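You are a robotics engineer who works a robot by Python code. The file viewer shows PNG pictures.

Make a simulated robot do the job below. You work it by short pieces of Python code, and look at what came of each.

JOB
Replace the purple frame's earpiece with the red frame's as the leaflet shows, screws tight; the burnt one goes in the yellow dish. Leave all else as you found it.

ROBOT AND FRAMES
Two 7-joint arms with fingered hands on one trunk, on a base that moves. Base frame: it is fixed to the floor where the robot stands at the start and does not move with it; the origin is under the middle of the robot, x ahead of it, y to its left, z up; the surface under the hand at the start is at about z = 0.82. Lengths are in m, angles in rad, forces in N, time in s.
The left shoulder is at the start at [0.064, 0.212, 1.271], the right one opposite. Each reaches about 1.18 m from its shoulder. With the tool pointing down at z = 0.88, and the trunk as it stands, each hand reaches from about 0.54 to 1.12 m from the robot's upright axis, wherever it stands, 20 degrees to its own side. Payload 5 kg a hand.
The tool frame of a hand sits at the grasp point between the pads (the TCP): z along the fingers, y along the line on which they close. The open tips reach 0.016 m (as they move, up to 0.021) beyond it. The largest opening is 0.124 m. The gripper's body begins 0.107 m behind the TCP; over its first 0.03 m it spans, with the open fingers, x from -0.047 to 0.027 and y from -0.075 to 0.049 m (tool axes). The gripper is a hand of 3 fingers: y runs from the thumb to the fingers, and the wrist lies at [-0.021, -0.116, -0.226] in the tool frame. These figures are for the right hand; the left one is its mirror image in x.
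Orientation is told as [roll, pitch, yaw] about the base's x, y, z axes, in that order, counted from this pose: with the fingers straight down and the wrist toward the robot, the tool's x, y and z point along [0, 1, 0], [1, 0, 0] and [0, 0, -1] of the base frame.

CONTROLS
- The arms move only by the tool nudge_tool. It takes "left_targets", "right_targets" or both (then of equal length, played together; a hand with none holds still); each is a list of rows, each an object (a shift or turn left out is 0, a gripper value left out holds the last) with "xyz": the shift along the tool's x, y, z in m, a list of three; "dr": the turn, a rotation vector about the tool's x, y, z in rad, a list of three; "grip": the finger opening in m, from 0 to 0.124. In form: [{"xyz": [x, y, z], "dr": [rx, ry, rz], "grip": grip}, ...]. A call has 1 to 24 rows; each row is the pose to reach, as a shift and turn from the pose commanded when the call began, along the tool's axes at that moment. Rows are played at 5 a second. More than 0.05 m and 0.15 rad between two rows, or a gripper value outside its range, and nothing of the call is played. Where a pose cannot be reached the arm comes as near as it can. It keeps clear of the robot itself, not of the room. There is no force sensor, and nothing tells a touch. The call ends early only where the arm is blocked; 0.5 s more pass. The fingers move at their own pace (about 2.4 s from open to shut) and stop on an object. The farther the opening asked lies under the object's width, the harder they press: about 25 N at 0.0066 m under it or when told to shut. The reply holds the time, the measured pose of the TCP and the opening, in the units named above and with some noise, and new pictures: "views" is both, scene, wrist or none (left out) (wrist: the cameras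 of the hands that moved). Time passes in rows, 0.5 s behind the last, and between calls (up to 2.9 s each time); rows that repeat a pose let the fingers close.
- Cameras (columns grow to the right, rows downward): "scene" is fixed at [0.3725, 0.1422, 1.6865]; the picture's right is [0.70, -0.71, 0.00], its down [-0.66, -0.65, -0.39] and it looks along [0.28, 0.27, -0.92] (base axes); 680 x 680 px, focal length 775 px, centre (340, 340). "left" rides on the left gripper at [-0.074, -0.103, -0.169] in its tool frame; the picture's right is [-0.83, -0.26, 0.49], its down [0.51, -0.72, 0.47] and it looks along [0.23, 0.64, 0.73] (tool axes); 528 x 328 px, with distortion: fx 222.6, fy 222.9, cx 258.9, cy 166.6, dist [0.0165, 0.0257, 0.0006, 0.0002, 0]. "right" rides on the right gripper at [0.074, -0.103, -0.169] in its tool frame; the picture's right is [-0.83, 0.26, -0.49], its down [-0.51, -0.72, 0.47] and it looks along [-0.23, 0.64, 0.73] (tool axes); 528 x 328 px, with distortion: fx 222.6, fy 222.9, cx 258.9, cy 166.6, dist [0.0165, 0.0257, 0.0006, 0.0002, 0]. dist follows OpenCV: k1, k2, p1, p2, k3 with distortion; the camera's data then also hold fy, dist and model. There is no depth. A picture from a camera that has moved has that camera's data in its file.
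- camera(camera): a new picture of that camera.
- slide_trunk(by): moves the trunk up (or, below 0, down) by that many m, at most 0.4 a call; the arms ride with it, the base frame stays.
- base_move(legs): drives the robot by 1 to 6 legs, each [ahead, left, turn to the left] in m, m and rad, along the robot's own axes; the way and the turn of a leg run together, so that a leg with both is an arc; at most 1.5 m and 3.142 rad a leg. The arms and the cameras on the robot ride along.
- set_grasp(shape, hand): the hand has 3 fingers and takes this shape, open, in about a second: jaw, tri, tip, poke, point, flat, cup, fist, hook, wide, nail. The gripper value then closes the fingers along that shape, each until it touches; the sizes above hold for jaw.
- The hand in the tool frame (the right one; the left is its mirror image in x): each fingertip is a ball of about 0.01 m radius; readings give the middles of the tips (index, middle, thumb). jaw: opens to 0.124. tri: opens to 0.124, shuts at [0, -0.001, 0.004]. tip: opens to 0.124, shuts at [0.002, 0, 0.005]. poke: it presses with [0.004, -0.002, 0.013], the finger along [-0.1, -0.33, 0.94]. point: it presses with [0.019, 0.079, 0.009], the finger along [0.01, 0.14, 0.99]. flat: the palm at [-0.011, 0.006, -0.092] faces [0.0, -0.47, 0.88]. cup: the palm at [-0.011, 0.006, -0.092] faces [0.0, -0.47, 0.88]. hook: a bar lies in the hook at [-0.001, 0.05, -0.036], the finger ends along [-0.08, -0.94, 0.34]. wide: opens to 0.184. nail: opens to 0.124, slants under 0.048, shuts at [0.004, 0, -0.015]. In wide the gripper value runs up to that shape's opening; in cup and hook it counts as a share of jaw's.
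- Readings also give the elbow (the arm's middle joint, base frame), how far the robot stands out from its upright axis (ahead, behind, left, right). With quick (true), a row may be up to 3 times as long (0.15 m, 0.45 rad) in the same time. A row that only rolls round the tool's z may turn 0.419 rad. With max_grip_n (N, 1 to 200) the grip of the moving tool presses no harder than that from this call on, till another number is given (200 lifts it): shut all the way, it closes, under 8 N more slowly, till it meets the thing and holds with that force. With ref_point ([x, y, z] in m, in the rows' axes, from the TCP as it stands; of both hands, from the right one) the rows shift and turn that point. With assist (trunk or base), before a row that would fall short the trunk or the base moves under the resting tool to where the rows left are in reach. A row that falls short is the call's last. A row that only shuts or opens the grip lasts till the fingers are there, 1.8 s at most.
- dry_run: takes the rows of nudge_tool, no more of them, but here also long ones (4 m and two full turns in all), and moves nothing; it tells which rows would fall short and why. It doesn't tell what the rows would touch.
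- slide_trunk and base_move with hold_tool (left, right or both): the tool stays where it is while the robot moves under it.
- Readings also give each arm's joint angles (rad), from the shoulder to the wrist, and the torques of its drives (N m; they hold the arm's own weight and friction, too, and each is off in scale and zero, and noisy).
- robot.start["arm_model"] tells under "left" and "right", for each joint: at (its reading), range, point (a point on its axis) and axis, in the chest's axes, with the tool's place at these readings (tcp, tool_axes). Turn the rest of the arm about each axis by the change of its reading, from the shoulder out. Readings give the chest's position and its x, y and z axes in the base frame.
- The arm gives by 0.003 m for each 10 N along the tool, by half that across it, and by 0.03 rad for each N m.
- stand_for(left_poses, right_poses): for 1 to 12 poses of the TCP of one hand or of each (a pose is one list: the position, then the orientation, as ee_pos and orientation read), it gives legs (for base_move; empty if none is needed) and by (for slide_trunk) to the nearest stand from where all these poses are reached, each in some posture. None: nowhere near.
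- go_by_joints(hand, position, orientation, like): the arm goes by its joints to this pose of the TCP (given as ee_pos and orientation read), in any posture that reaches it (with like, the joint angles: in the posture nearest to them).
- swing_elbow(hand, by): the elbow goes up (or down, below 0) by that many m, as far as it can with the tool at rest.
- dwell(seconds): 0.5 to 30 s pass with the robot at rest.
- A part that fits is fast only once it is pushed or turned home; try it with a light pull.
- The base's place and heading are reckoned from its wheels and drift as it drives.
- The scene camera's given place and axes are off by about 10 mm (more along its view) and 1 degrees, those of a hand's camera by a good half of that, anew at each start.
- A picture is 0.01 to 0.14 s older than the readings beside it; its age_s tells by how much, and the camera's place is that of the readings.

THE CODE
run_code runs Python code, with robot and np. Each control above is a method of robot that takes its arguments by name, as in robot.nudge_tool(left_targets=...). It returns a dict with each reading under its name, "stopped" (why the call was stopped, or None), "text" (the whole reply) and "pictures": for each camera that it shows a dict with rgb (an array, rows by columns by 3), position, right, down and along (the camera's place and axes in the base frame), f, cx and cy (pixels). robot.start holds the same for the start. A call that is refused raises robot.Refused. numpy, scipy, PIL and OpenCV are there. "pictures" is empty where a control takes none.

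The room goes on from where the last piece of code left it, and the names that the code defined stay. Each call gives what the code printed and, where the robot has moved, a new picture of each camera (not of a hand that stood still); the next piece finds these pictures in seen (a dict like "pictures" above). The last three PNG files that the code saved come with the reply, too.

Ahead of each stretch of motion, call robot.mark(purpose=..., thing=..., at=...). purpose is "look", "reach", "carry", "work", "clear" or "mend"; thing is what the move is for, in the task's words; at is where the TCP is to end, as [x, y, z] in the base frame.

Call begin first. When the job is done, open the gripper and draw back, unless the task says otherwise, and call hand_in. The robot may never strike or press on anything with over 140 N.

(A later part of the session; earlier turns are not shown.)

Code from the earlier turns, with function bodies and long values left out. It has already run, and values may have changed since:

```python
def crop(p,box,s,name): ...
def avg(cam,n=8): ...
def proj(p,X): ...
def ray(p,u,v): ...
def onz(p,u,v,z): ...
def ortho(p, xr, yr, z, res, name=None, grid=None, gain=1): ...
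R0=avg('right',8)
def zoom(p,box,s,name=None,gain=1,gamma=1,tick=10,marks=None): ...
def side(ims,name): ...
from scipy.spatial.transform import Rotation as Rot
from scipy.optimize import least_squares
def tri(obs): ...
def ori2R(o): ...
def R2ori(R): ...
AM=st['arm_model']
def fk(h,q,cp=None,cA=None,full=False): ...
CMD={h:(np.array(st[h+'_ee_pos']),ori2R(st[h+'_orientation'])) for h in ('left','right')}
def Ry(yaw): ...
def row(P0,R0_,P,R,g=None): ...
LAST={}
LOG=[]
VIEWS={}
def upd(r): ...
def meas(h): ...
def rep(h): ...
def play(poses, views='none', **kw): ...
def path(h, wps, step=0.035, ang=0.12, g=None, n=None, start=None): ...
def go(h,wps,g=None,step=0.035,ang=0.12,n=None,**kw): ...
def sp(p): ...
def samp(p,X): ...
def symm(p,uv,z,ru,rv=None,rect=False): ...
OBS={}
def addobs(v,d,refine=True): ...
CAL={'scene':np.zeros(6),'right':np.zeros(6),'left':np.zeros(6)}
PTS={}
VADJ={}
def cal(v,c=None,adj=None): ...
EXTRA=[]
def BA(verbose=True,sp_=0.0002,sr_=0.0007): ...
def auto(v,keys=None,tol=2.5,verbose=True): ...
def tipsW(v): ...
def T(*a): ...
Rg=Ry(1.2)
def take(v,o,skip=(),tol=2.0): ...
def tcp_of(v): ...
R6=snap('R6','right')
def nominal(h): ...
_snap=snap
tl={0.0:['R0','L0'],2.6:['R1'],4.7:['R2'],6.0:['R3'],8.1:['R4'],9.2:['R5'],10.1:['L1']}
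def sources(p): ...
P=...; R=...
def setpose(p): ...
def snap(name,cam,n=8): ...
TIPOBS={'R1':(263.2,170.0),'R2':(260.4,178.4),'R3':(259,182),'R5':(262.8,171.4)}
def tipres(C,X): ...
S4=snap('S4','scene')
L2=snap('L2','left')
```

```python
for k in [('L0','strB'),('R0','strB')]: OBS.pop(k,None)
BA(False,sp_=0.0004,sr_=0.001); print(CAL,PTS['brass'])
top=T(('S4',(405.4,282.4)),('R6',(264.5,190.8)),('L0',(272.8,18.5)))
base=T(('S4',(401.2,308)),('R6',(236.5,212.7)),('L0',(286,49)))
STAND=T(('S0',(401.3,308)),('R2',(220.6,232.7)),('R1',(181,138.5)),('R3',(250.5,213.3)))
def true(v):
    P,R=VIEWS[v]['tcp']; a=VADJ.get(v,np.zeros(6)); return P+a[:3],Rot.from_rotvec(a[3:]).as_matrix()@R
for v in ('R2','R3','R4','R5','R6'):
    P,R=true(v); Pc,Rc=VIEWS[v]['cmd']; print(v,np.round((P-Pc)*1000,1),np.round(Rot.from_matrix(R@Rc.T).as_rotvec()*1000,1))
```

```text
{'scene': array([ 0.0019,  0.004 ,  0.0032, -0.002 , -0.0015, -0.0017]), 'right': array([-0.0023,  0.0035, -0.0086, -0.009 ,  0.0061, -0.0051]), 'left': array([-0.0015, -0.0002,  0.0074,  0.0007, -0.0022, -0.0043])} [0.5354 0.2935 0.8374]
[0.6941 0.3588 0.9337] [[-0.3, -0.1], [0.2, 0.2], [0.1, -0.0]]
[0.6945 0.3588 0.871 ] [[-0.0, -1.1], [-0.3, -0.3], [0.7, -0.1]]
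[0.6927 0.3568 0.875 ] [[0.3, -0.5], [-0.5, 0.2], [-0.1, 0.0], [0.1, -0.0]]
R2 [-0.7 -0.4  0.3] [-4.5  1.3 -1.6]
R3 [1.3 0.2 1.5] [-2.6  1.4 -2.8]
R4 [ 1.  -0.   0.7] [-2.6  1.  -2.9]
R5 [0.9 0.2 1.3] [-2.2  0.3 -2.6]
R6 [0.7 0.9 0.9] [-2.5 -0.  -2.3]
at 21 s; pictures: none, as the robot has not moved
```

```python
Pg=np.array([0.695,0.3585,0.912])
robot.mark(purpose='reach',thing='screwdriver',at=Pg.tolist())
go('right',[(Pg,Rg)],g=0.02,n=8)
print(LAST['right_fingertips'])
R7=snap('R7','right'); take('R7',auto('R7',verbose=False),tol=2.2); BA(False,sp_=0.0004,sr_=0.001)
P,R=true('R7'); print(P,R.T@(top-P),R.T@(base-P))
L3=snap('L3','left')
q=cal('R7')
side([zoom(R7,(225,160,305,250),9,gamma=.7,marks=list(proj(q,tipsW('R7')))+[proj(q,top),proj(q,base)]),zoom(L3,(245,0,305,90),9,gamma=.7,marks=proj(cal('L0'),tipsW('R7')))],'a.png')
```

```text
right t 22.8 pos [0.6942 0.3595 0.9116] ori [0.0, 0.004, 1.198] err mm [-0.8  1.  -0.4] rot mrad [-4.  1. -2.] gap 0.0228 elbow [0.5078, -0.164, 1.0948] 
   q [1.597, -0.028, -1.314, 1.314, 1.072, -1.066, 0.068] tau [44.23, -6.73, 18.33, 6.88, 0.06, 1.5, 0.3] stopped None
[[0.0023, 0.0219, 0.0052], [-0.0131, -0.005, -0.0575], [-0.0005, -0.023, 0.0029]]
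[0.6953 0.3591 0.9125] [ 0.001  -0.0007 -0.0212] [ 0.0007 -0.0005  0.0415]
at 27 s; pictures: scene, right, a.png
```

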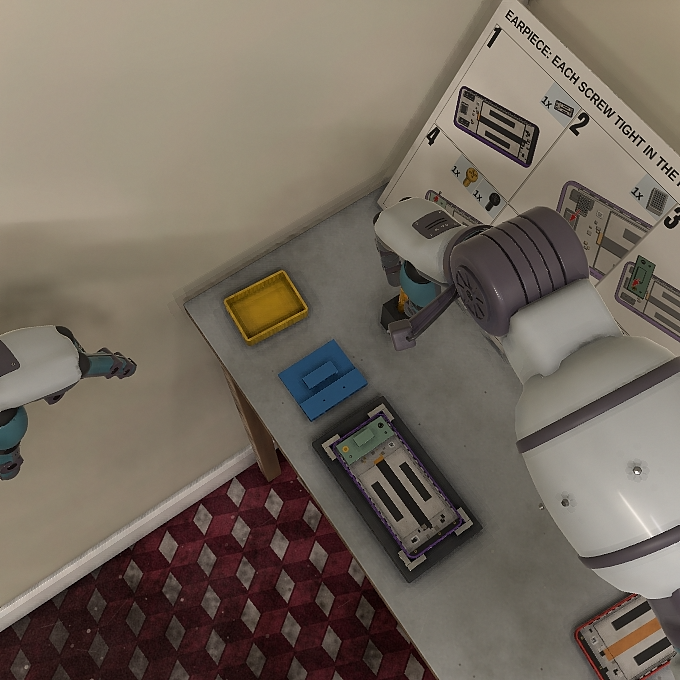

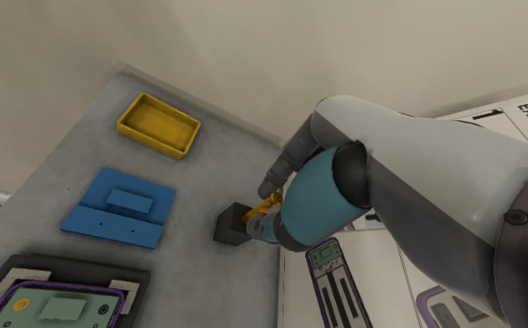

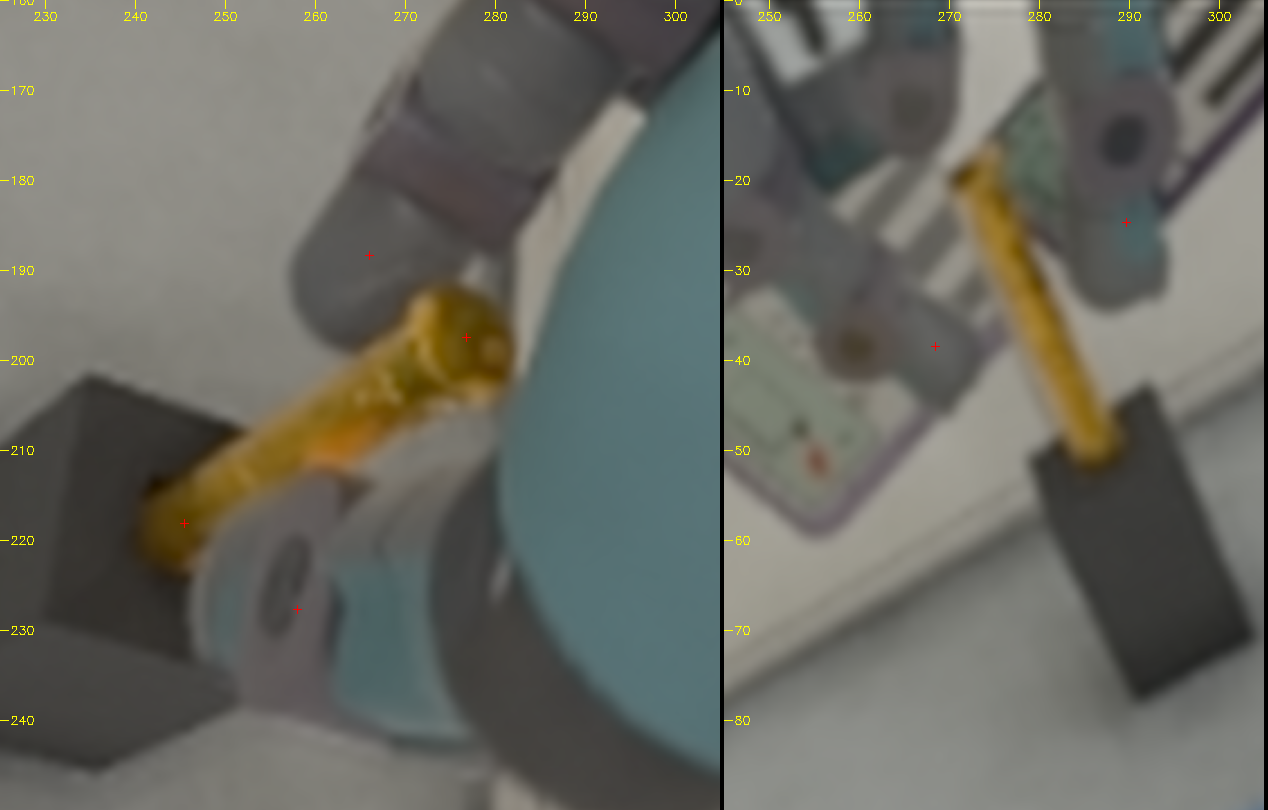

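```python
P,R=CMD['right']
r=play({'right':[(P,R,0.0),(P,R,0.0)]},max_grip_n=22); rep('right'); print(LAST['right_fingertips'])
R8=snap('R8','right'); L4=snap('L4','left'); take('R8',auto('R8',verbose=False),tol=2.2); BA(False,sp_=0.0004,sr_=0.001)
q=cal('R8')
side([zoom(R8,(225,160,305,250),9,gamma=.7,marks=list(proj(q,tipsW('R8')))+[proj(q,top),proj(q,base)]),zoom(L4,(245,0,305,90),9,gamma=.7,marks=proj(cal('L0'),tipsW('R8')))],'a.png')
```

```text
right t 30.8 pos [0.6943 0.3594 0.9116] ori [0.002, 0.002, 1.198] err mm [-0.7  0.9 -0.4] rot mrad [-1.  3. -2.] gap 0.004 elbow [0.5055, -0.1635, 1.0904] 
   q [1.595, -0.028, -1.314, 1.316, 1.07, -1.066, 0.068] tau [43.44, -5.41, 17.33, 6.31, 0.45, 1.65, 0.3] stopped None
[[0.0079, 0.0083, 0.0048], [-0.0132, -0.005, -0.0664], [-0.0027, -0.0119, 0.0012]]
at 33 s; pictures: scene, right, a.png
```

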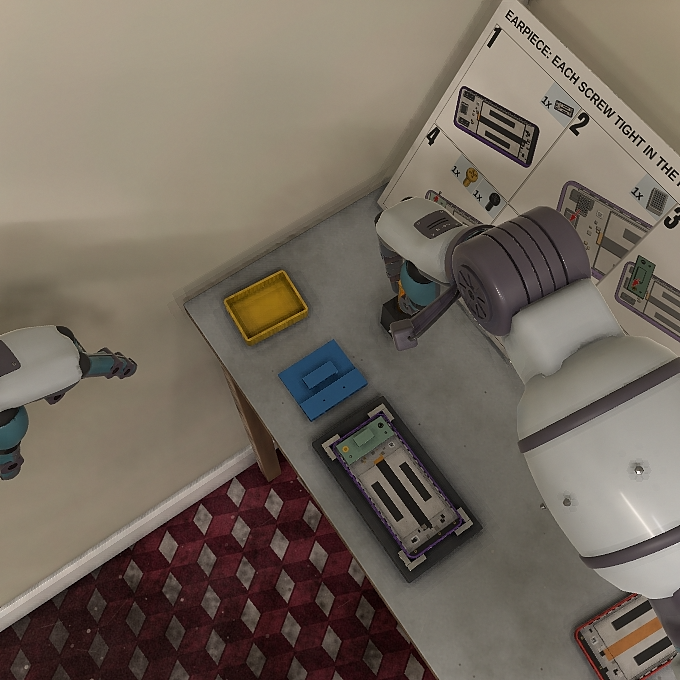

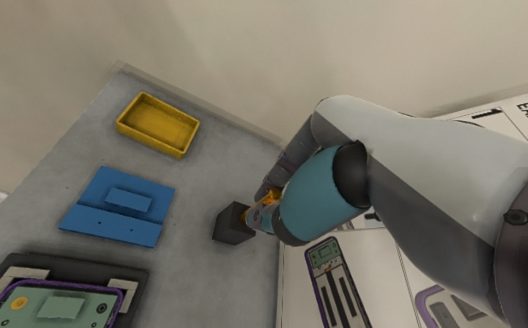

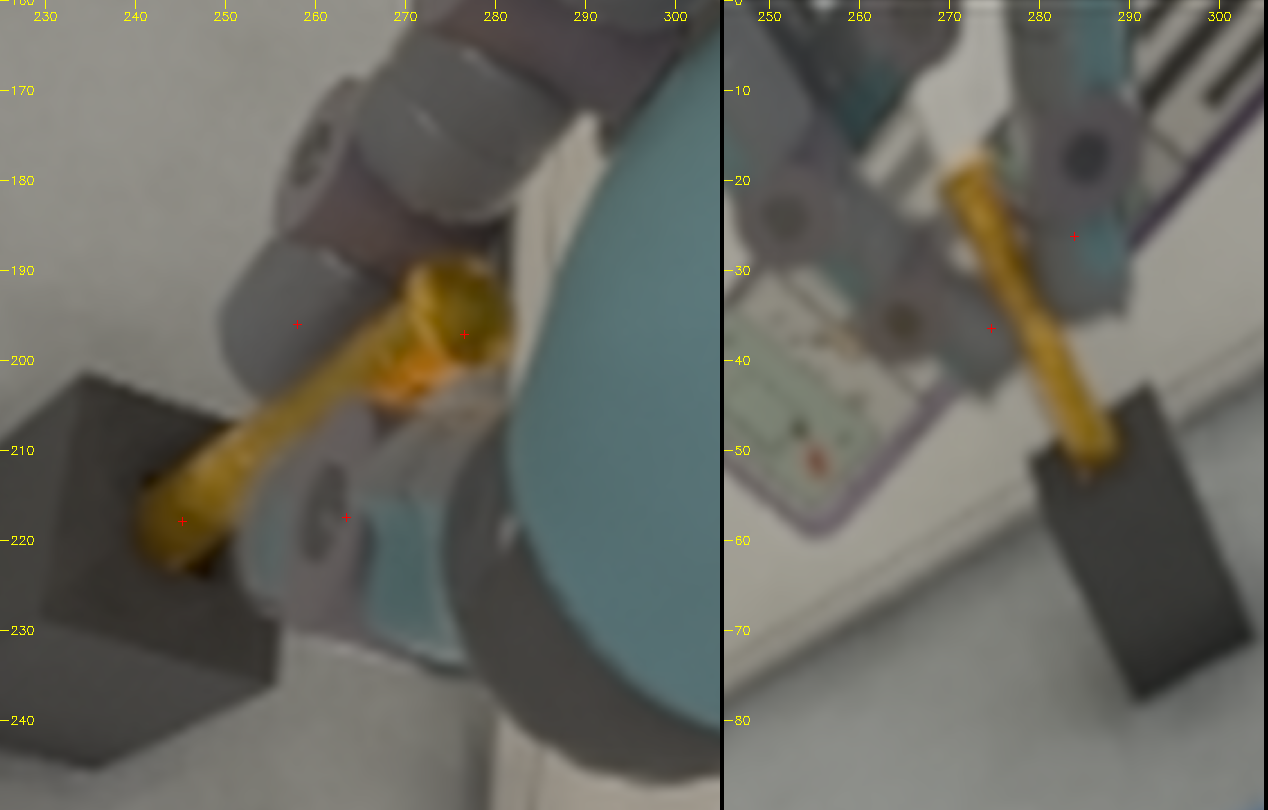

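```python
P,R=CMD['right']
r=play({'right':[(P,R,0.0),(P,R,0.0)]},max_grip_n=10); rep('right'); print(LAST['right_fingertips'])
R9=snap('R9','right'); L5=snap('L5','left'); take('R9',auto('R9',verbose=False),tol=2.2); BA(False,sp_=0.0004,sr_=0.001)
q=cal('R9')
side([zoom(R9,(225,160,305,250),9,gamma=.7,marks=list(proj(q,tipsW('R9')))+[proj(q,top),proj(q,base)]),zoom(L5,(245,0,305,90),9,gamma=.7,marks=proj(cal('L0'),tipsW('R9')))],'a.png')
```

```text
right t 36.2 pos [0.6864 0.3621 0.9128] ori [0.006, 0.006, 1.201] err mm [-8.6  3.6  0.8] rot mrad [-3.  8.  1.] gap 0.0019 elbow [0.5069, -0.1645, 1.0907] 
   q [1.593, -0.028, -1.316, 1.323, 1.072, -1.07, 0.075] tau [50.18, -1.14, 21.26, 0.6, -3.11, 2.74, -0.24] stopped None
[[0.0053, -0.0011, 0.0019], [-0.0127, -0.0041, -0.0595], [-0.002, -0.0138, 0.0025]]
at 39 s; pictures: scene, right, a.png
```

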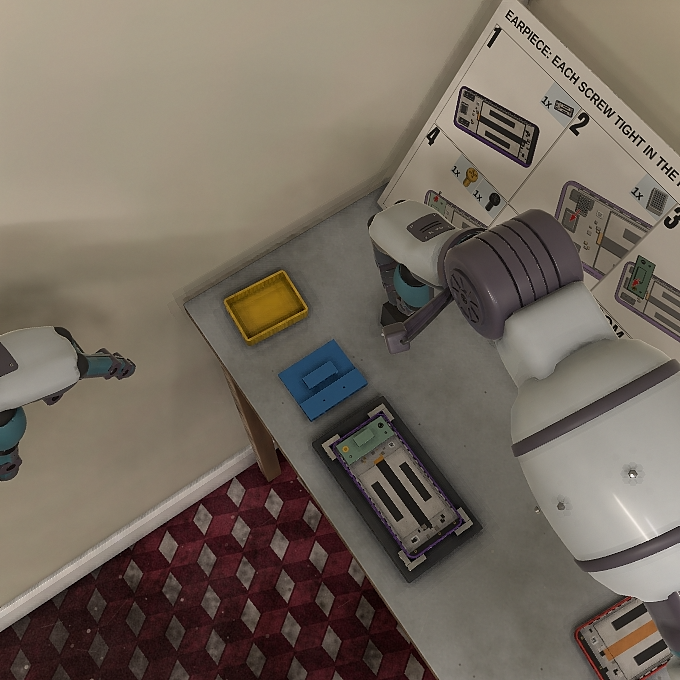

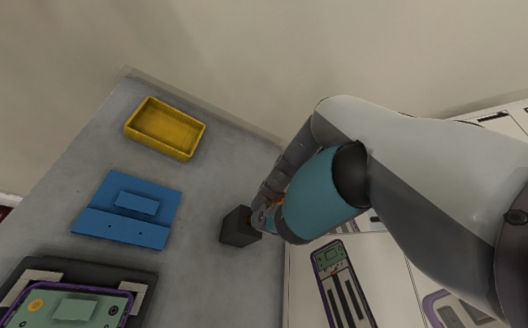

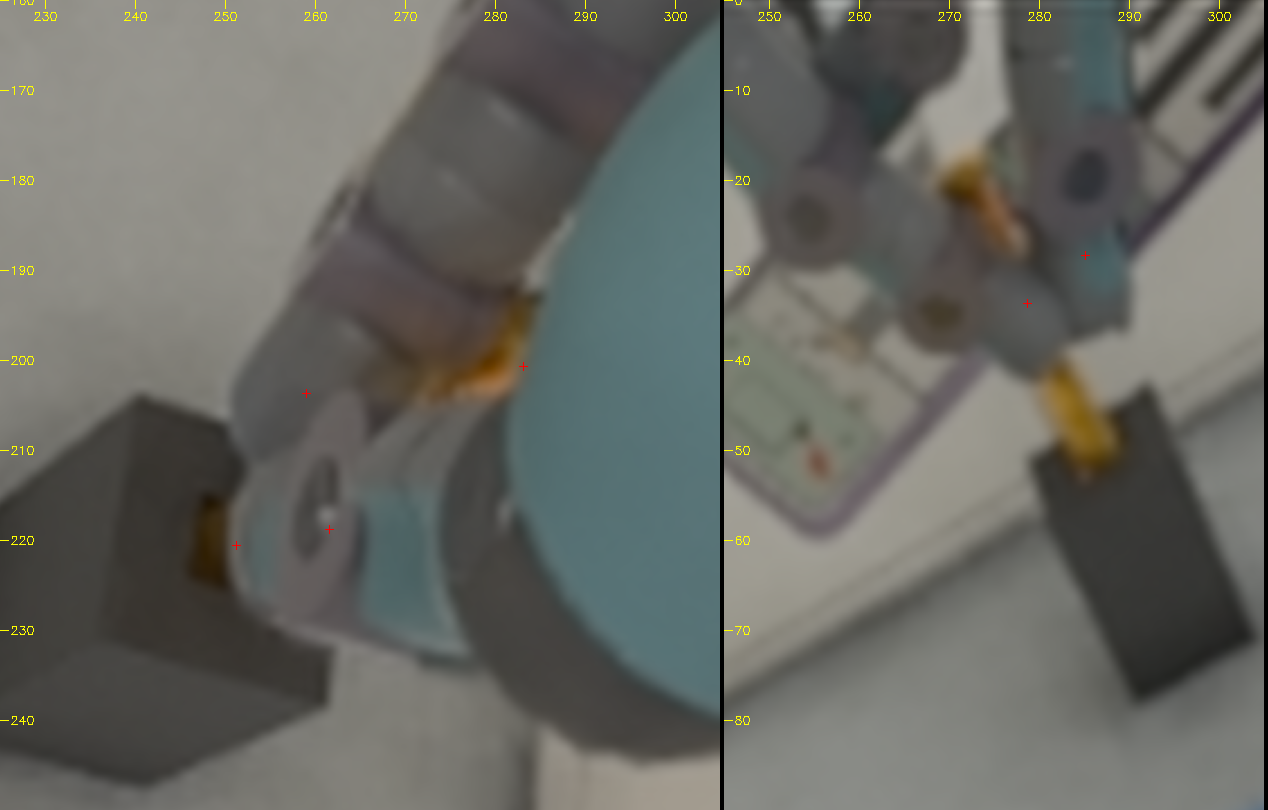

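```python
robot.mark(purpose='mend',thing='screwdriver',at=CMD['right'][0].tolist())
P,R=CMD['right']
r=play({'right':[(P,R,0.04)]}); rep('right'); print(LAST['right_fingertips'])
R10=snap('R10','right'); L6=snap('L6','left'); S5=snap('S5','scene')
for k in list(OBS):
    if k[0]=='R9': OBS.pop(k)
take('R10',auto('R10',verbose=False),tol=2.2); BA(False,sp_=0.0004,sr_=0.001)
q=cal('R10')
side([zoom(R10,(215,160,305,250),8,gamma=.7,marks=list(proj(q,tipsW('R10')))+[proj(q,top),proj(q,base)]),zoom(L6,(245,0,305,90),8,gamma=.7,marks=proj(cal('L0'),tipsW('R10')))],'a.png')
```

```text
right t 40.3 pos [0.6953 0.3605 0.9112] ori [0.002, 0.002, 1.198] err mm [ 0.3  2.  -0.8] rot mrad [-1.  3. -2.] gap 0.0407 elbow [0.5073, -0.1638, 1.0935] 
   q [1.597, -0.028, -1.314, 1.314, 1.072, -1.066, 0.068] tau [44.44, -5.89, 18.33, 6.34, 0.22, 1.46, 0.37] stopped None
[[0.0007, 0.0303, 0.0049], [-0.0127, -0.0043, -0.0567], [-0.0003, -0.0312, 0.0035]]
at 44 s; pictures: scene, right, a.png
```

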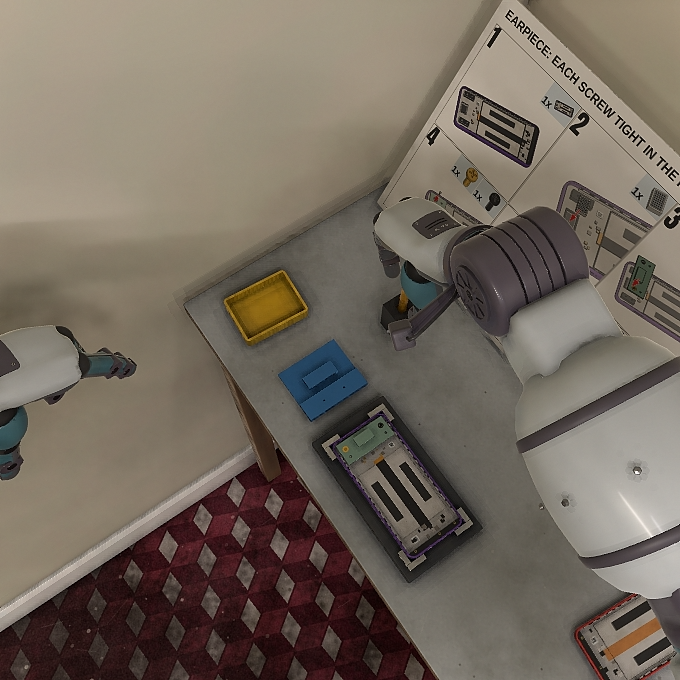

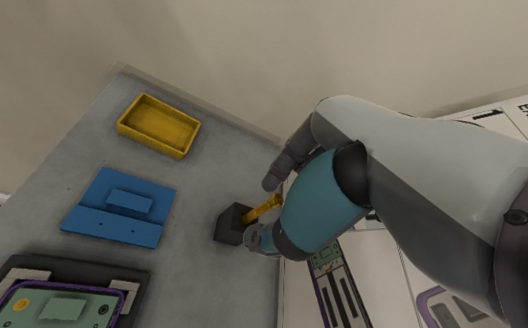

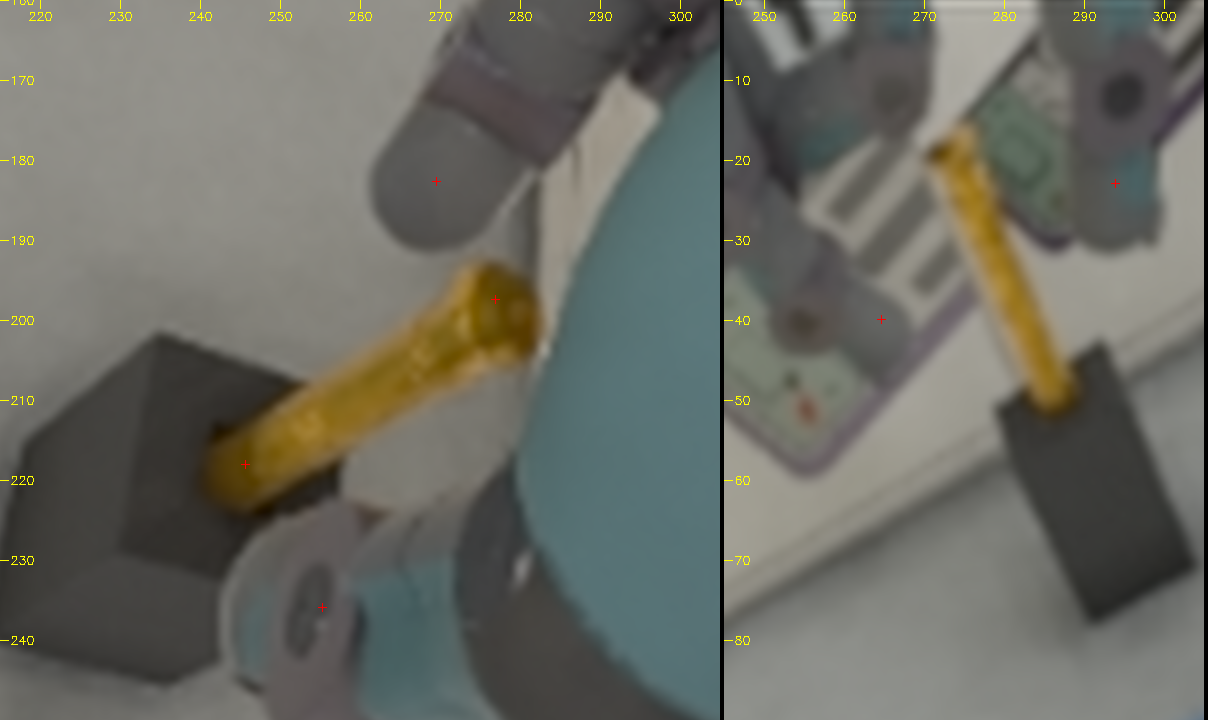

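```python
def Rd(psi,al=np.radians(60),s=1): return Ry(psi)@Rot.from_rotvec([0,-s*al,0]).as_matrix()
def dry(h,poses):
    P0,R0_=CMD[h]; r=robot.dry_run(**{h+'_targets':[row(P0,R0_,P,R) for P,R in poses]}); return r['text'].split('\n')[0]
RNG=np.array(AM['right']['range'])
def ik(h,P,R,q0,elb=None,w=0.02):
    rg=np.array(AM[h]['range'])
    def f(q):
        p,r,pts,_=fk(h,q,full=True); return np.r_[(p-P)*10,Rot.from_matrix(r@R.T).as_rotvec()*3,w*(q-q0)]
    s=least_squares(f,np.clip(q0,rg[:,0]+1e-3,rg[:,1]-1e-3),bounds=(rg[:,0],rg[:,1])); return s.x,np.linalg.norm(s.fun[:6])
for s in (1,-1):
  for sg in (1,-1):
    psi0=1.2 if s==1 else -0.6
    pre=[([0.62,0.32,0.98],Rd((1.2+psi0)/2,0.5,s)),([0.56,0.29,0.915],Rd(psi0,s=s))]
    ps=psi0+sg*np.arange(1,15)*0.25
    print(s,sg,np.round(ps,2),'\n  ',dry('right',pre+[([0.56,0.29,0.915],Rd(p,s=s)) for p in ps]))
# leaflet plane
for a in [(('S0',(378,201)),('R1',(177,81))),(('S0',(597,463.5)),('R0',(203.5,197))),(('S0',(583,293)),('R0',(179.5,76)))]: T(*a)
```

```text
1 1 [1.45 1.7  1.95 2.2  2.45 2.7  2.95 3.2  3.45 3.7  3.95 4.2  4.45 4.7 ] 
   right hand would fall short: row 14, 15, 16 (row 14: joint 2, 6 at its end (1 is at the shoulder); short by 0.001 m and 0.07 rad; no clear posture reaches the last pose from here; it does with the base 0.2 m ahead and 0.0 to the left; it does with the tool turned by [0.175, -0.367, -0.314] rad about the base axes; with assist the robot looks for a place from which the rows are in reach)
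1 -1 [ 0.95  0.7   0.45  0.2  -0.05 -0.3  -0.55 -0.8  -1.05 -1.3  -1.55 -1.8  -2.05 -2.3 ] 
   right hand would fall short: row 6, 7, 8, 9, 10, 11, 12, 13, 14, 15, 16 (row 6: joint 2, 6 at its end (1 is at the shoulder); short by 0.001 m and 0.175 rad; another posture of the arm reaches the last pose; with assist the robot looks for a place from which the rows are in reach)
-1 1 [-0.35 -0.1   0.15  0.4   0.65  0.9   1.15  1.4   1.65  1.9   2.15  2.4   2.65  2.9 ] 
   right hand would fall short: row 13, 14, 15, 16 (row 13: joint 2 at its end (1 is at the shoulder); short by 0.001 m and 0.122 rad; no clear posture reaches the last pose from here; it does with the base 0.141 m ahead and 0.141 to the left; with assist the robot looks for a place from which the rows are in reach)
-1 -1 [-0.85 -1.1  -1.35 -1.6  -1.85 -2.1  -2.35 -2.6  -2.85 -3.1  -3.35 -3.6  -3.85 -4.1 ] 
   right hand would fall short: row 6, 7, 8, 9, 10, 11, 12, 13, 14, 15, 16 (row 6: joint 2, 6 at its end (1 is at the shoulder); short by 0.001 m and 0.052 rad; the last pose is in reach with the trunk moved by -0.05 m; with assist the robot looks for a place from which the rows are in reach)
[0.8041 0.4981 0.8216] [[-0.5, 0.0], [0.3, 0.1]]
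[0.7292 0.0812 0.8138] [[0.0, 0.1], [-0.0, -0.0]]
[0.8127 0.2102 0.9466] [[2.6, 0.6], [-2.0, -0.5]]
at 46 s; pictures: scene
```

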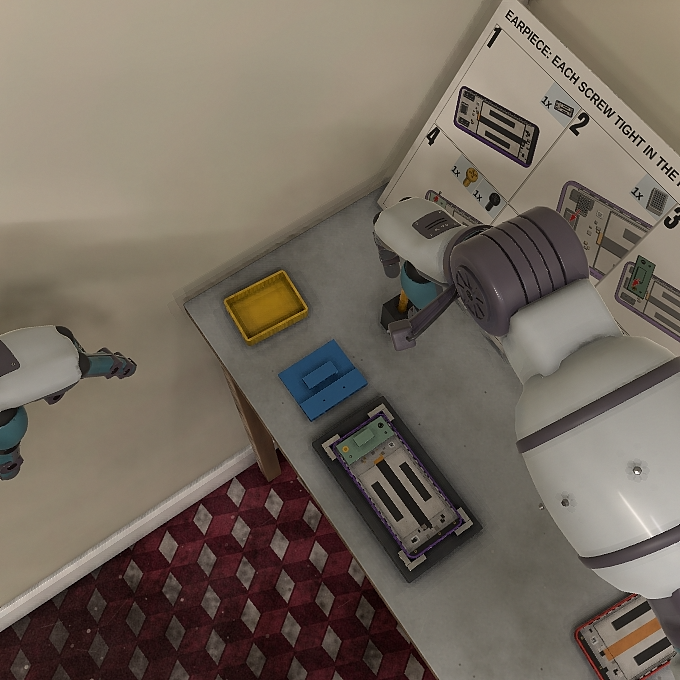

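```python
G=np.array([0.694,0.3585,0.903]); R1g=Rd(1.4); ah=np.array([np.sin(1.4),-np.cos(1.4),0])
Pgr=G-R1g@np.array([0,-0.0005,0.003])
P,R=CMD['right']
wps=[(P-0.02*ah+[0,0,0.012],Rd(1.26,0.3)),(P-0.04*ah+[0,0,0.012],Rd(1.33,0.7)),(Pgr-0.045*ah+[0,0,0.008],R1g)]
print(dry('right',wps+[(Pgr,R1g),(Pgr+[0,0,0.07],R1g)]))
robot.mark(purpose='mend',thing='screwdriver',at=Pgr.tolist())
go('right',wps)
r=upd(robot.set_grasp(shape='tri',hand='right')); print(LAST['right_fingertips'])
R11=snap('R11','right'); S6=snap('S6','scene')
o=auto('R11')
zoom(R11,(0,0,528,328),2.6,'a.png',tick=20,marks=[a for a,b in o.values()]+[proj(cal('R11'),top),proj(cal('R11'),base)])
```

```text
every row is in reach
right t 51.2 pos [0.6476 0.3685 0.9125] ori [-1.04, 0.0, 1.4] err mm [0.4 1.4 0. ] rot mrad [1. 7. 0.] gap 0.0407 elbow [0.489, -0.1533, 1.0565] 
   q [1.536, -0.044, -1.637, 1.686, -0.017, -1.234, 0.171] tau [36.23, -8.11, 18.73, 5.56, -1.28, 0.56, 0.28] stopped None
[[0.0117, 0.0685, 0.0046], [-0.0135, 0.0654, 0.0046], [0.0002, -0.071, 0.0025]]
{'brass': ([45.5, 226.9], [-6.52, 15.88]), 'black': ([104.9, 265.4], [-3.52, 8.95]), 'pinb': ([18.7, 251.5], [-0.19, 9.38]), 'pink': ([90.3, 284.6], [-0.46, 4.33]), 'hole1': ([132.7, 145.5], [0.37, -0.1]), 'hole2': ([147.8, 172.6], [1.18, -1.07]), 'sp1': ([84.7, 310.0], [-0.96, 1.25]), 'sp4': ([122.0, 66.1], [0.6, -2.97]), 'sp5': ([169.6, 172.4], [-1.46, 0.61]), 'sp6': ([163.4, 59.7], [1.39, 1.89])}
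at 55 s; pictures: scene, right, a.png
```

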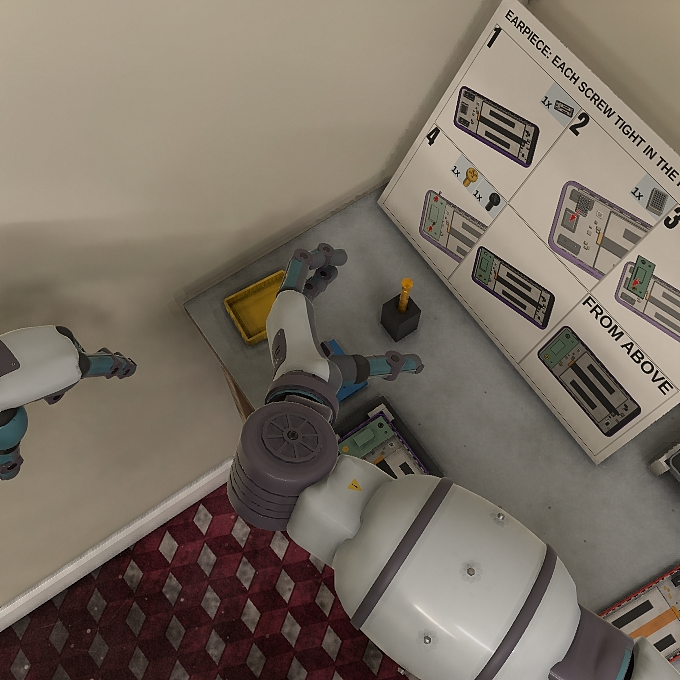

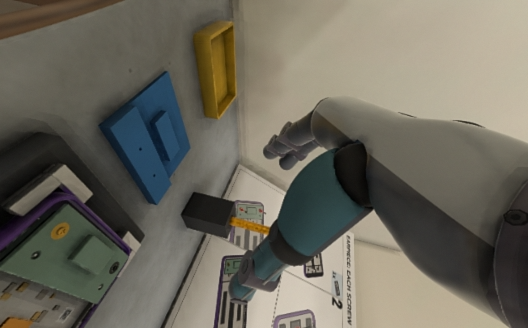

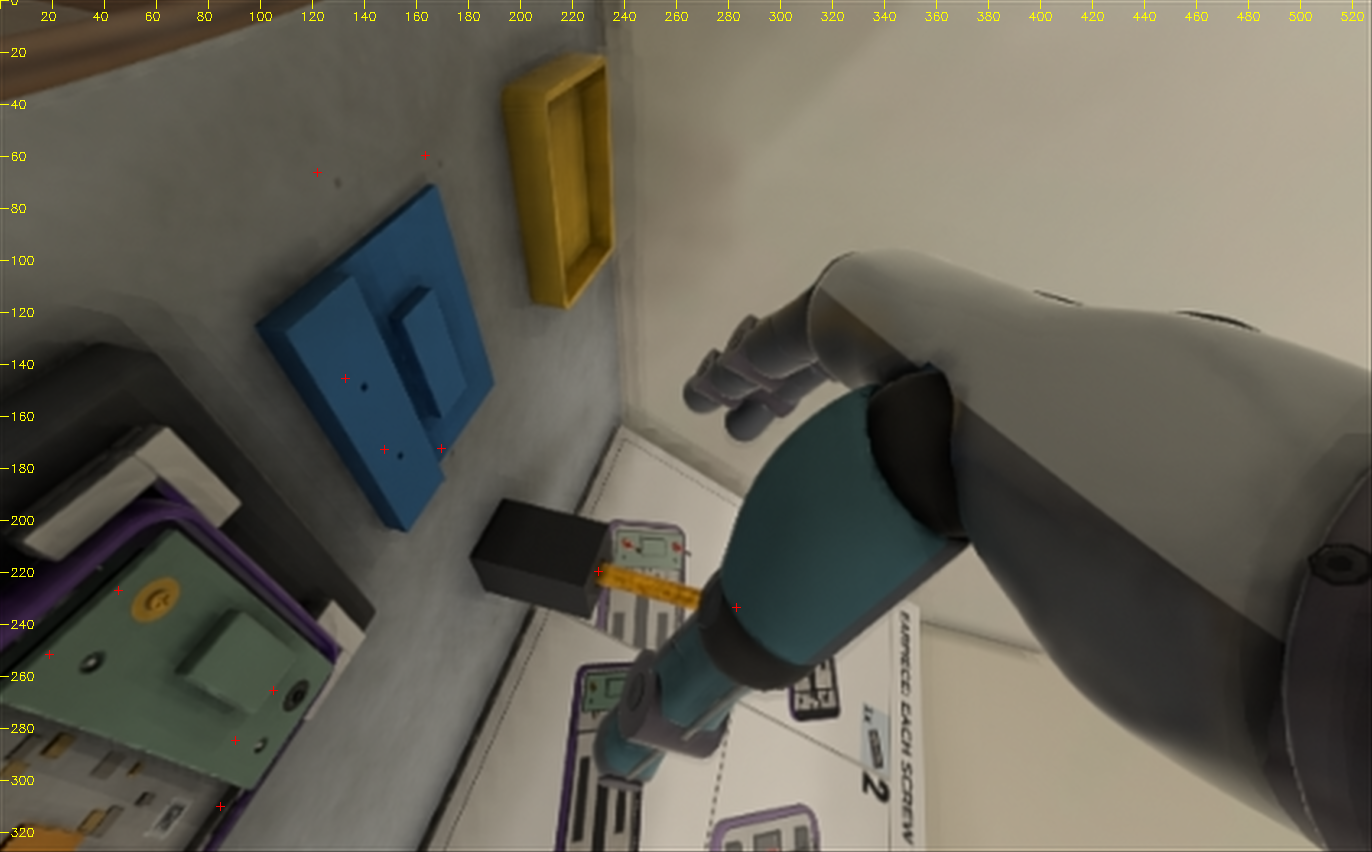

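```python
addobs('R11',{'brass':(59.8,230.3),'black':(113.8,267.5),'pinb':(35.4,254.6),'pink':(100.2,286.4),'hole1':(140,148.7),'hole2':(153.9,175),'sp4':(130,70.2),'sp6':(169,63),'sp5':(173.5,174)})
BA(sp_=0.0004,sr_=0.001)
zoom(R11,(0,190,150,328),8,'a.png',gamma=.7)
side([zoom(R11,(175,185,285,245),7,gamma=.7),zoom(S6,(385,268,425,323),8,gamma=.7)],'b.png')
```

```text
drift R11 sp5 (173.5, 174) [174.2755 179.4257]
scene [-0.9  2.7  6.  -3.9  1.3 -1.1] +- [2.8 3.  2.1 3.3 3.2 2.2]
right [ -3.1   2.2 -11.  -11.6   8.5  -5.9] +- [0.6 0.6 0.6 2.2 1.9 1.7]
left [-1.8 -1.7  7.   2.6 -0.9 -5.3] +- [1.9 1.9 1.7 4.4 4.5 3.1]
brass [0.5343 0.2931 0.8414] +- [0.4 0.4 0.6] 12
black [0.5816 0.2841 0.8414] +- [0.4 0.4 0.5] 12
pinb [0.5324 0.2832 0.8413] +- [0.4 0.4 0.6] 7
pink [0.5796 0.2742 0.8414] +- [0.4 0.4 0.5] 8
hole1 [0.5609 0.3534 0.8277] +- [0.3 0.4 0.6] 12
hole2 [0.5885 0.3482 0.8277] +- [0.3 0.5 0.6] 12
sp1 [0.6191 0.2567 0.8197] +- [0.5 0.5 0.7] 3
sp2 [0.7023 0.2278 0.8197] +- [0.6 0.6 0.7] 3
sp3 [0.6364 0.2025 0.8198] +- [0.5 0.5 0.7] 3
sp4 [0.5266 0.3875 0.8197] +- [0.4 0.5 0.6] 12
sp5 [0.6258 0.3687 0.8198] +- [0.4 0.5 0.7] 10
sp6 [0.5456 0.4246 0.8197] +- [0.4 0.6 0.6] 10
strB [0.5625 0.2143 0.8398] +- [0.6 0.4 2.2] 2
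drvtop [0.6936 0.3579 0.9371] +- [0.6 0.6 0.8] 4
S0 14 rms 0.06 [] 
R1 14 rms 0.12 [] [-0.2 -0.1 -0.8 -0.9  0.2  0.4]
L0 8 rms 0.10 [] [ 0.   0.   0.  -0.1 -0.   0.1]
R0 3 rms 0.05 [] [ 0.1 -0.2 -0.  -0.3 -0.1 -0. ]
R2 8 rms 0.06 [] [-0.3  0.4 -0.2  0.5  0.1 -0.3]
R3 9 rms 0.07 [] [ 0.1  0.3  0.9  0.1  0.4 -0.5]
R4 9 rms 0.05 [] [-0.2  0.4  0.1  0.3  0.2 -0.3]
R5 9 rms 0.04 [] [-0.2 -0.3 -0.2 -0.2 -0.   0.5]
R6 7 rms 0.04 [] [ 0.2  0.1 -0.2  0.  -0.2  0.1]
R7 7 rms 0.03 [] [0.1 0.  0.2 0.1 0.1 0.1]
R8 7 rms 0.05 [] [ 0.6 -0.1  0.2  0.  -0.1 -0.1]
R10 7 rms 0.05 [] [-0.2 -0.3  0.4 -0.1  0.3  0.2]
R11 8 rms 0.06 [] [ 0.  -0.2 -0.3 -0.1 -0.3 -0.1]
at 55 s; pictures: a.png, b.png
```

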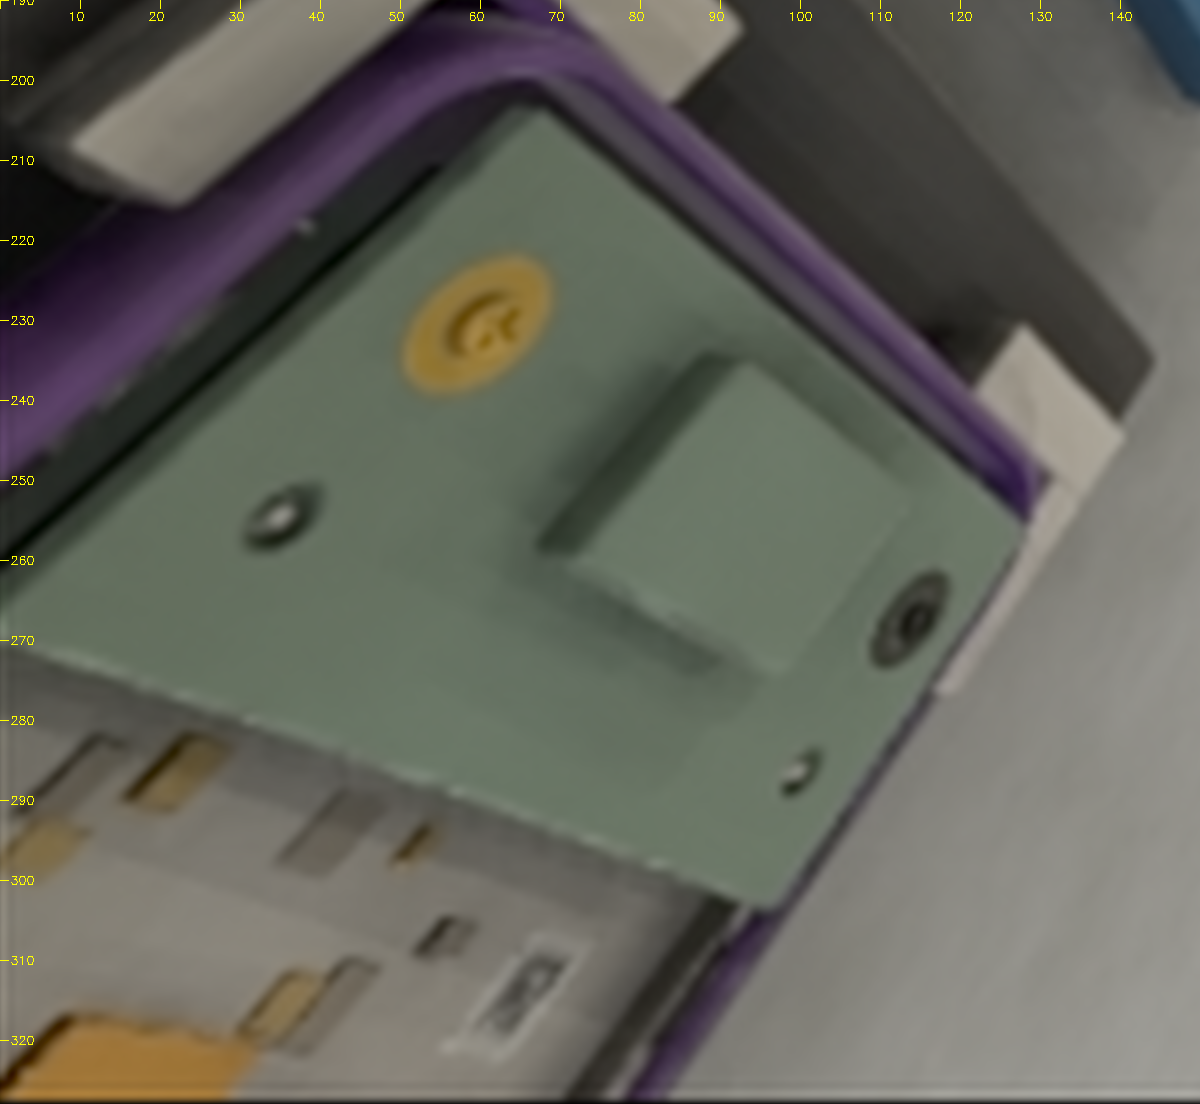

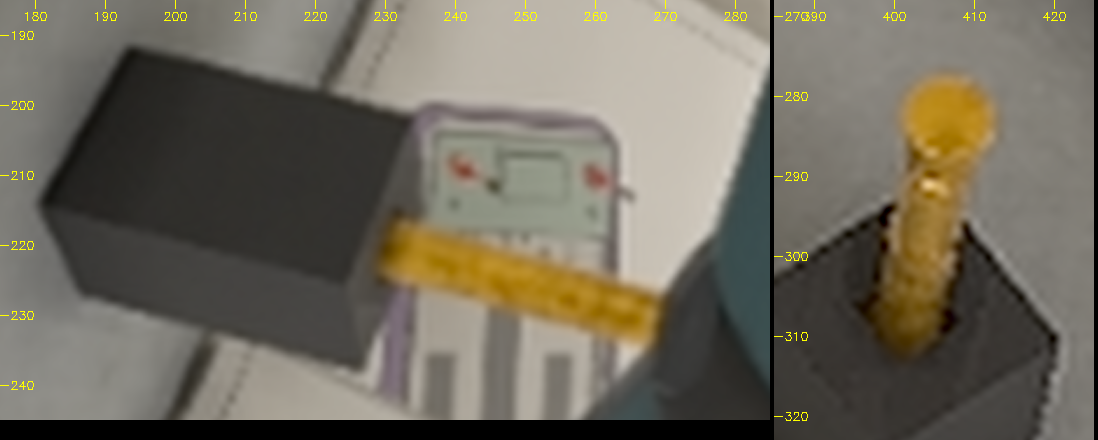

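```python
STAND=T(('S0',(401.3,308)),('R2',(220.6,232.7)),('R1',(181,138.5)),('R3',(250.5,213.3)),('R11',(231,220.3)))
top=onz(cal('S6'),406.7,282.5,PTS['drvtop'][2]); print(top)
G=STAND+(top-STAND)*(0.904-STAND[2])/(top[2]-STAND[2]); print(G,proj(cal('R11'),G))
P,R=true('R11'); Pc,Rc=CMD['right']; off=P-Pc; print(off,Rot.from_matrix(R@Rc.T).as_rotvec())
Pgr=G-R1g@np.array([0,-0.0005,0.003])-off
robot.mark(purpose='reach',thing='screwdriver',at=Pgr.tolist())
go('right',[(Pgr-0.02*ah+[0,0,0.002],R1g),(Pgr,R1g)],g=0.03,n=10)
print(LAST['right_fingertips'])
R12=snap('R12','right'); S7=snap('S7','scene'); take('R12',auto('R12'),tol=2.2); BA(False,sp_=0.0004,sr_=0.001)
P,R=true('R12'); print(R.T@(G-P))
side([zoom(R12,(215,160,305,250),7,gamma=.7,marks=list(proj(cal('R12'),tipsW('R12')))+[proj(cal('R12'),G)]),zoom(S7,(360,255,440,345),7,gamma=.7,marks=list(proj(cal('S7'),tipsW('R12')))+[proj(cal('S7'),G)])],'a.png')
```

```text
[0.6934 0.3578 0.8724] [[0.4, -1.0], [-0.2, -0.1], [-0.3, 0.6], [-0.2, 0.2], [0.3, 0.0]]
[0.6927 0.3564 0.9371]
[0.693  0.3571 0.904 ] [257.2439 227.6243]
[-0.0004  0.0005 -0.0009] [-0.0004  0.0052 -0.0004]
right t 57.5 pos [0.6898 0.3595 0.9055] ori [-1.041, 0.002, 1.398] err mm [-1.2  2.  -0.9] rot mrad [-1.  6. -2.] gap 0.0299 elbow [0.4837, -0.1673, 1.038] 
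   q [1.492, -0.021, -1.566, 1.616, -0.024, -1.143, 0.089] tau [37.62, -9.98, 18.79, 7.27, -1.4, 0.85, 0.31] stopped None
[[0.012, 0.0245, 0.0055], [-0.0118, 0.0246, 0.0048], [0.0003, -0.0257, 0.0041]]
{'black': ([79.2, 237.3], [-0.85, -1.04]), 'pink': ([57.5, 261.2], [-0.98, -1.23]), 'hole1': ([117.7, 89.5], [-0.67, -0.9]), 'hole2': ([139.0, 131.6], [-0.62, -0.71]), 'sp1': ([56.9, 298.5], [12.32, 1.1]), 'sp5': ([166.3, 141.0], [-0.58, -0.28])}
[-0.0002 -0.0012  0.0038]
at 60 s; pictures: scene, right, a.png
```

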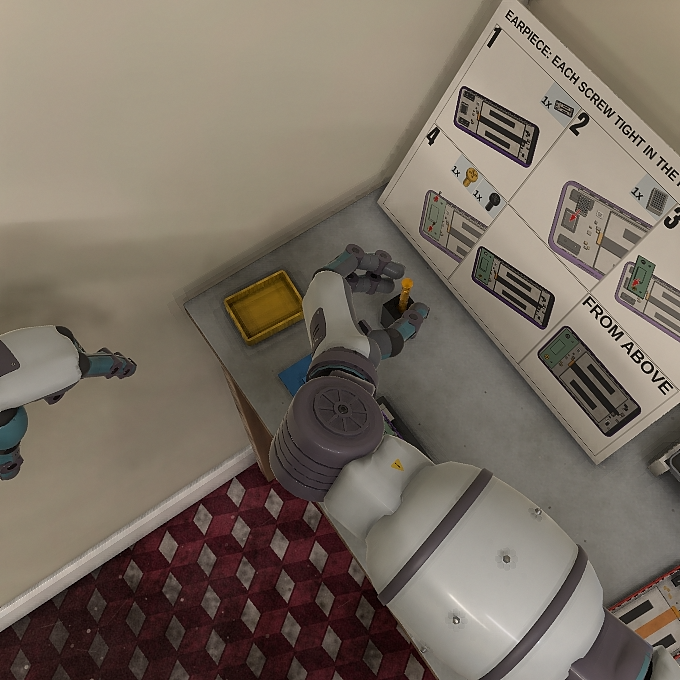

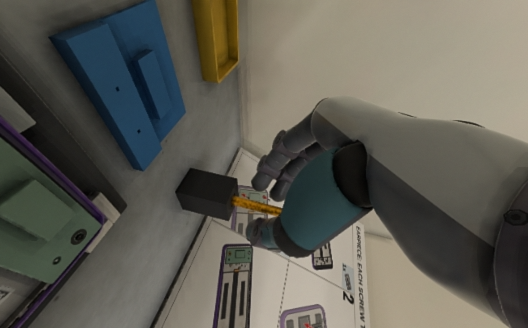

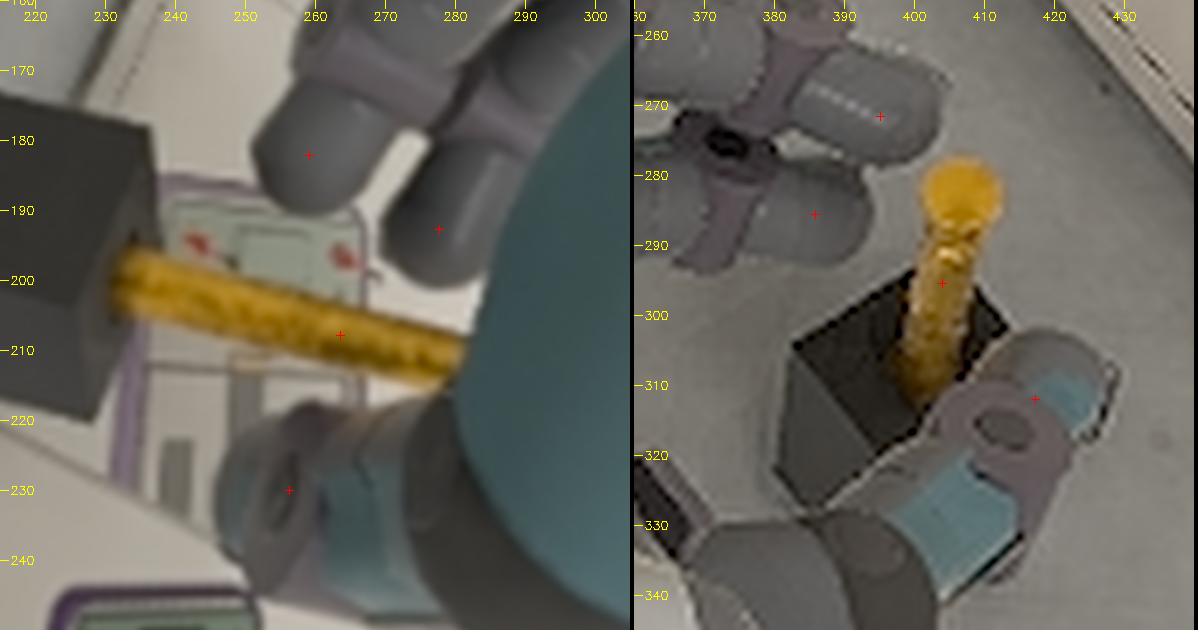

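```python
P,R=CMD['right']
r=play({'right':[(P,R,0.0),(P,R,0.0)]},max_grip_n=15); rep('right'); print(LAST['right_fingertips'])
R13=snap('R13','right'); S8=snap('S8','scene'); take('R13',auto('R13',verbose=False),skip=('sp1',),tol=2.2); BA(False,sp_=0.0004,sr_=0.001)
P,R=true('R13'); print(P,R.T@(G-P))
side([zoom(R13,(215,160,305,250),7,gamma=.7,marks=list(proj(cal('R13'),tipsW('R13')))+[proj(cal('R13'),G)]),zoom(S8,(360,255,440,345),7,gamma=.7,marks=list(proj(cal('S8'),tipsW('R13')))+[proj(cal('S8'),G)])],'a.png')
```

```text
right t 64.0 pos [0.6893 0.3594 0.9058] ori [-1.041, 0.002, 1.399] err mm [-1.7  1.9 -0.6] rot mrad [-1.  6. -1.] gap 0.0019 elbow [0.4837, -0.1673, 1.038] 
   q [1.492, -0.019, -1.566, 1.618, -0.024, -1.143, 0.089] tau [36.81, -9.47, 17.44, 6.6, -1.33, 0.96, 0.32] stopped None
[[0.0126, 0.0116, 0.0044], [-0.0121, 0.0097, 0.0046], [0.0009, -0.0119, 0.0039]]
[0.6897 0.3587 0.9057] [-0.0003 -0.001   0.004 ]
at 67 s; pictures: scene, right, a.png
```

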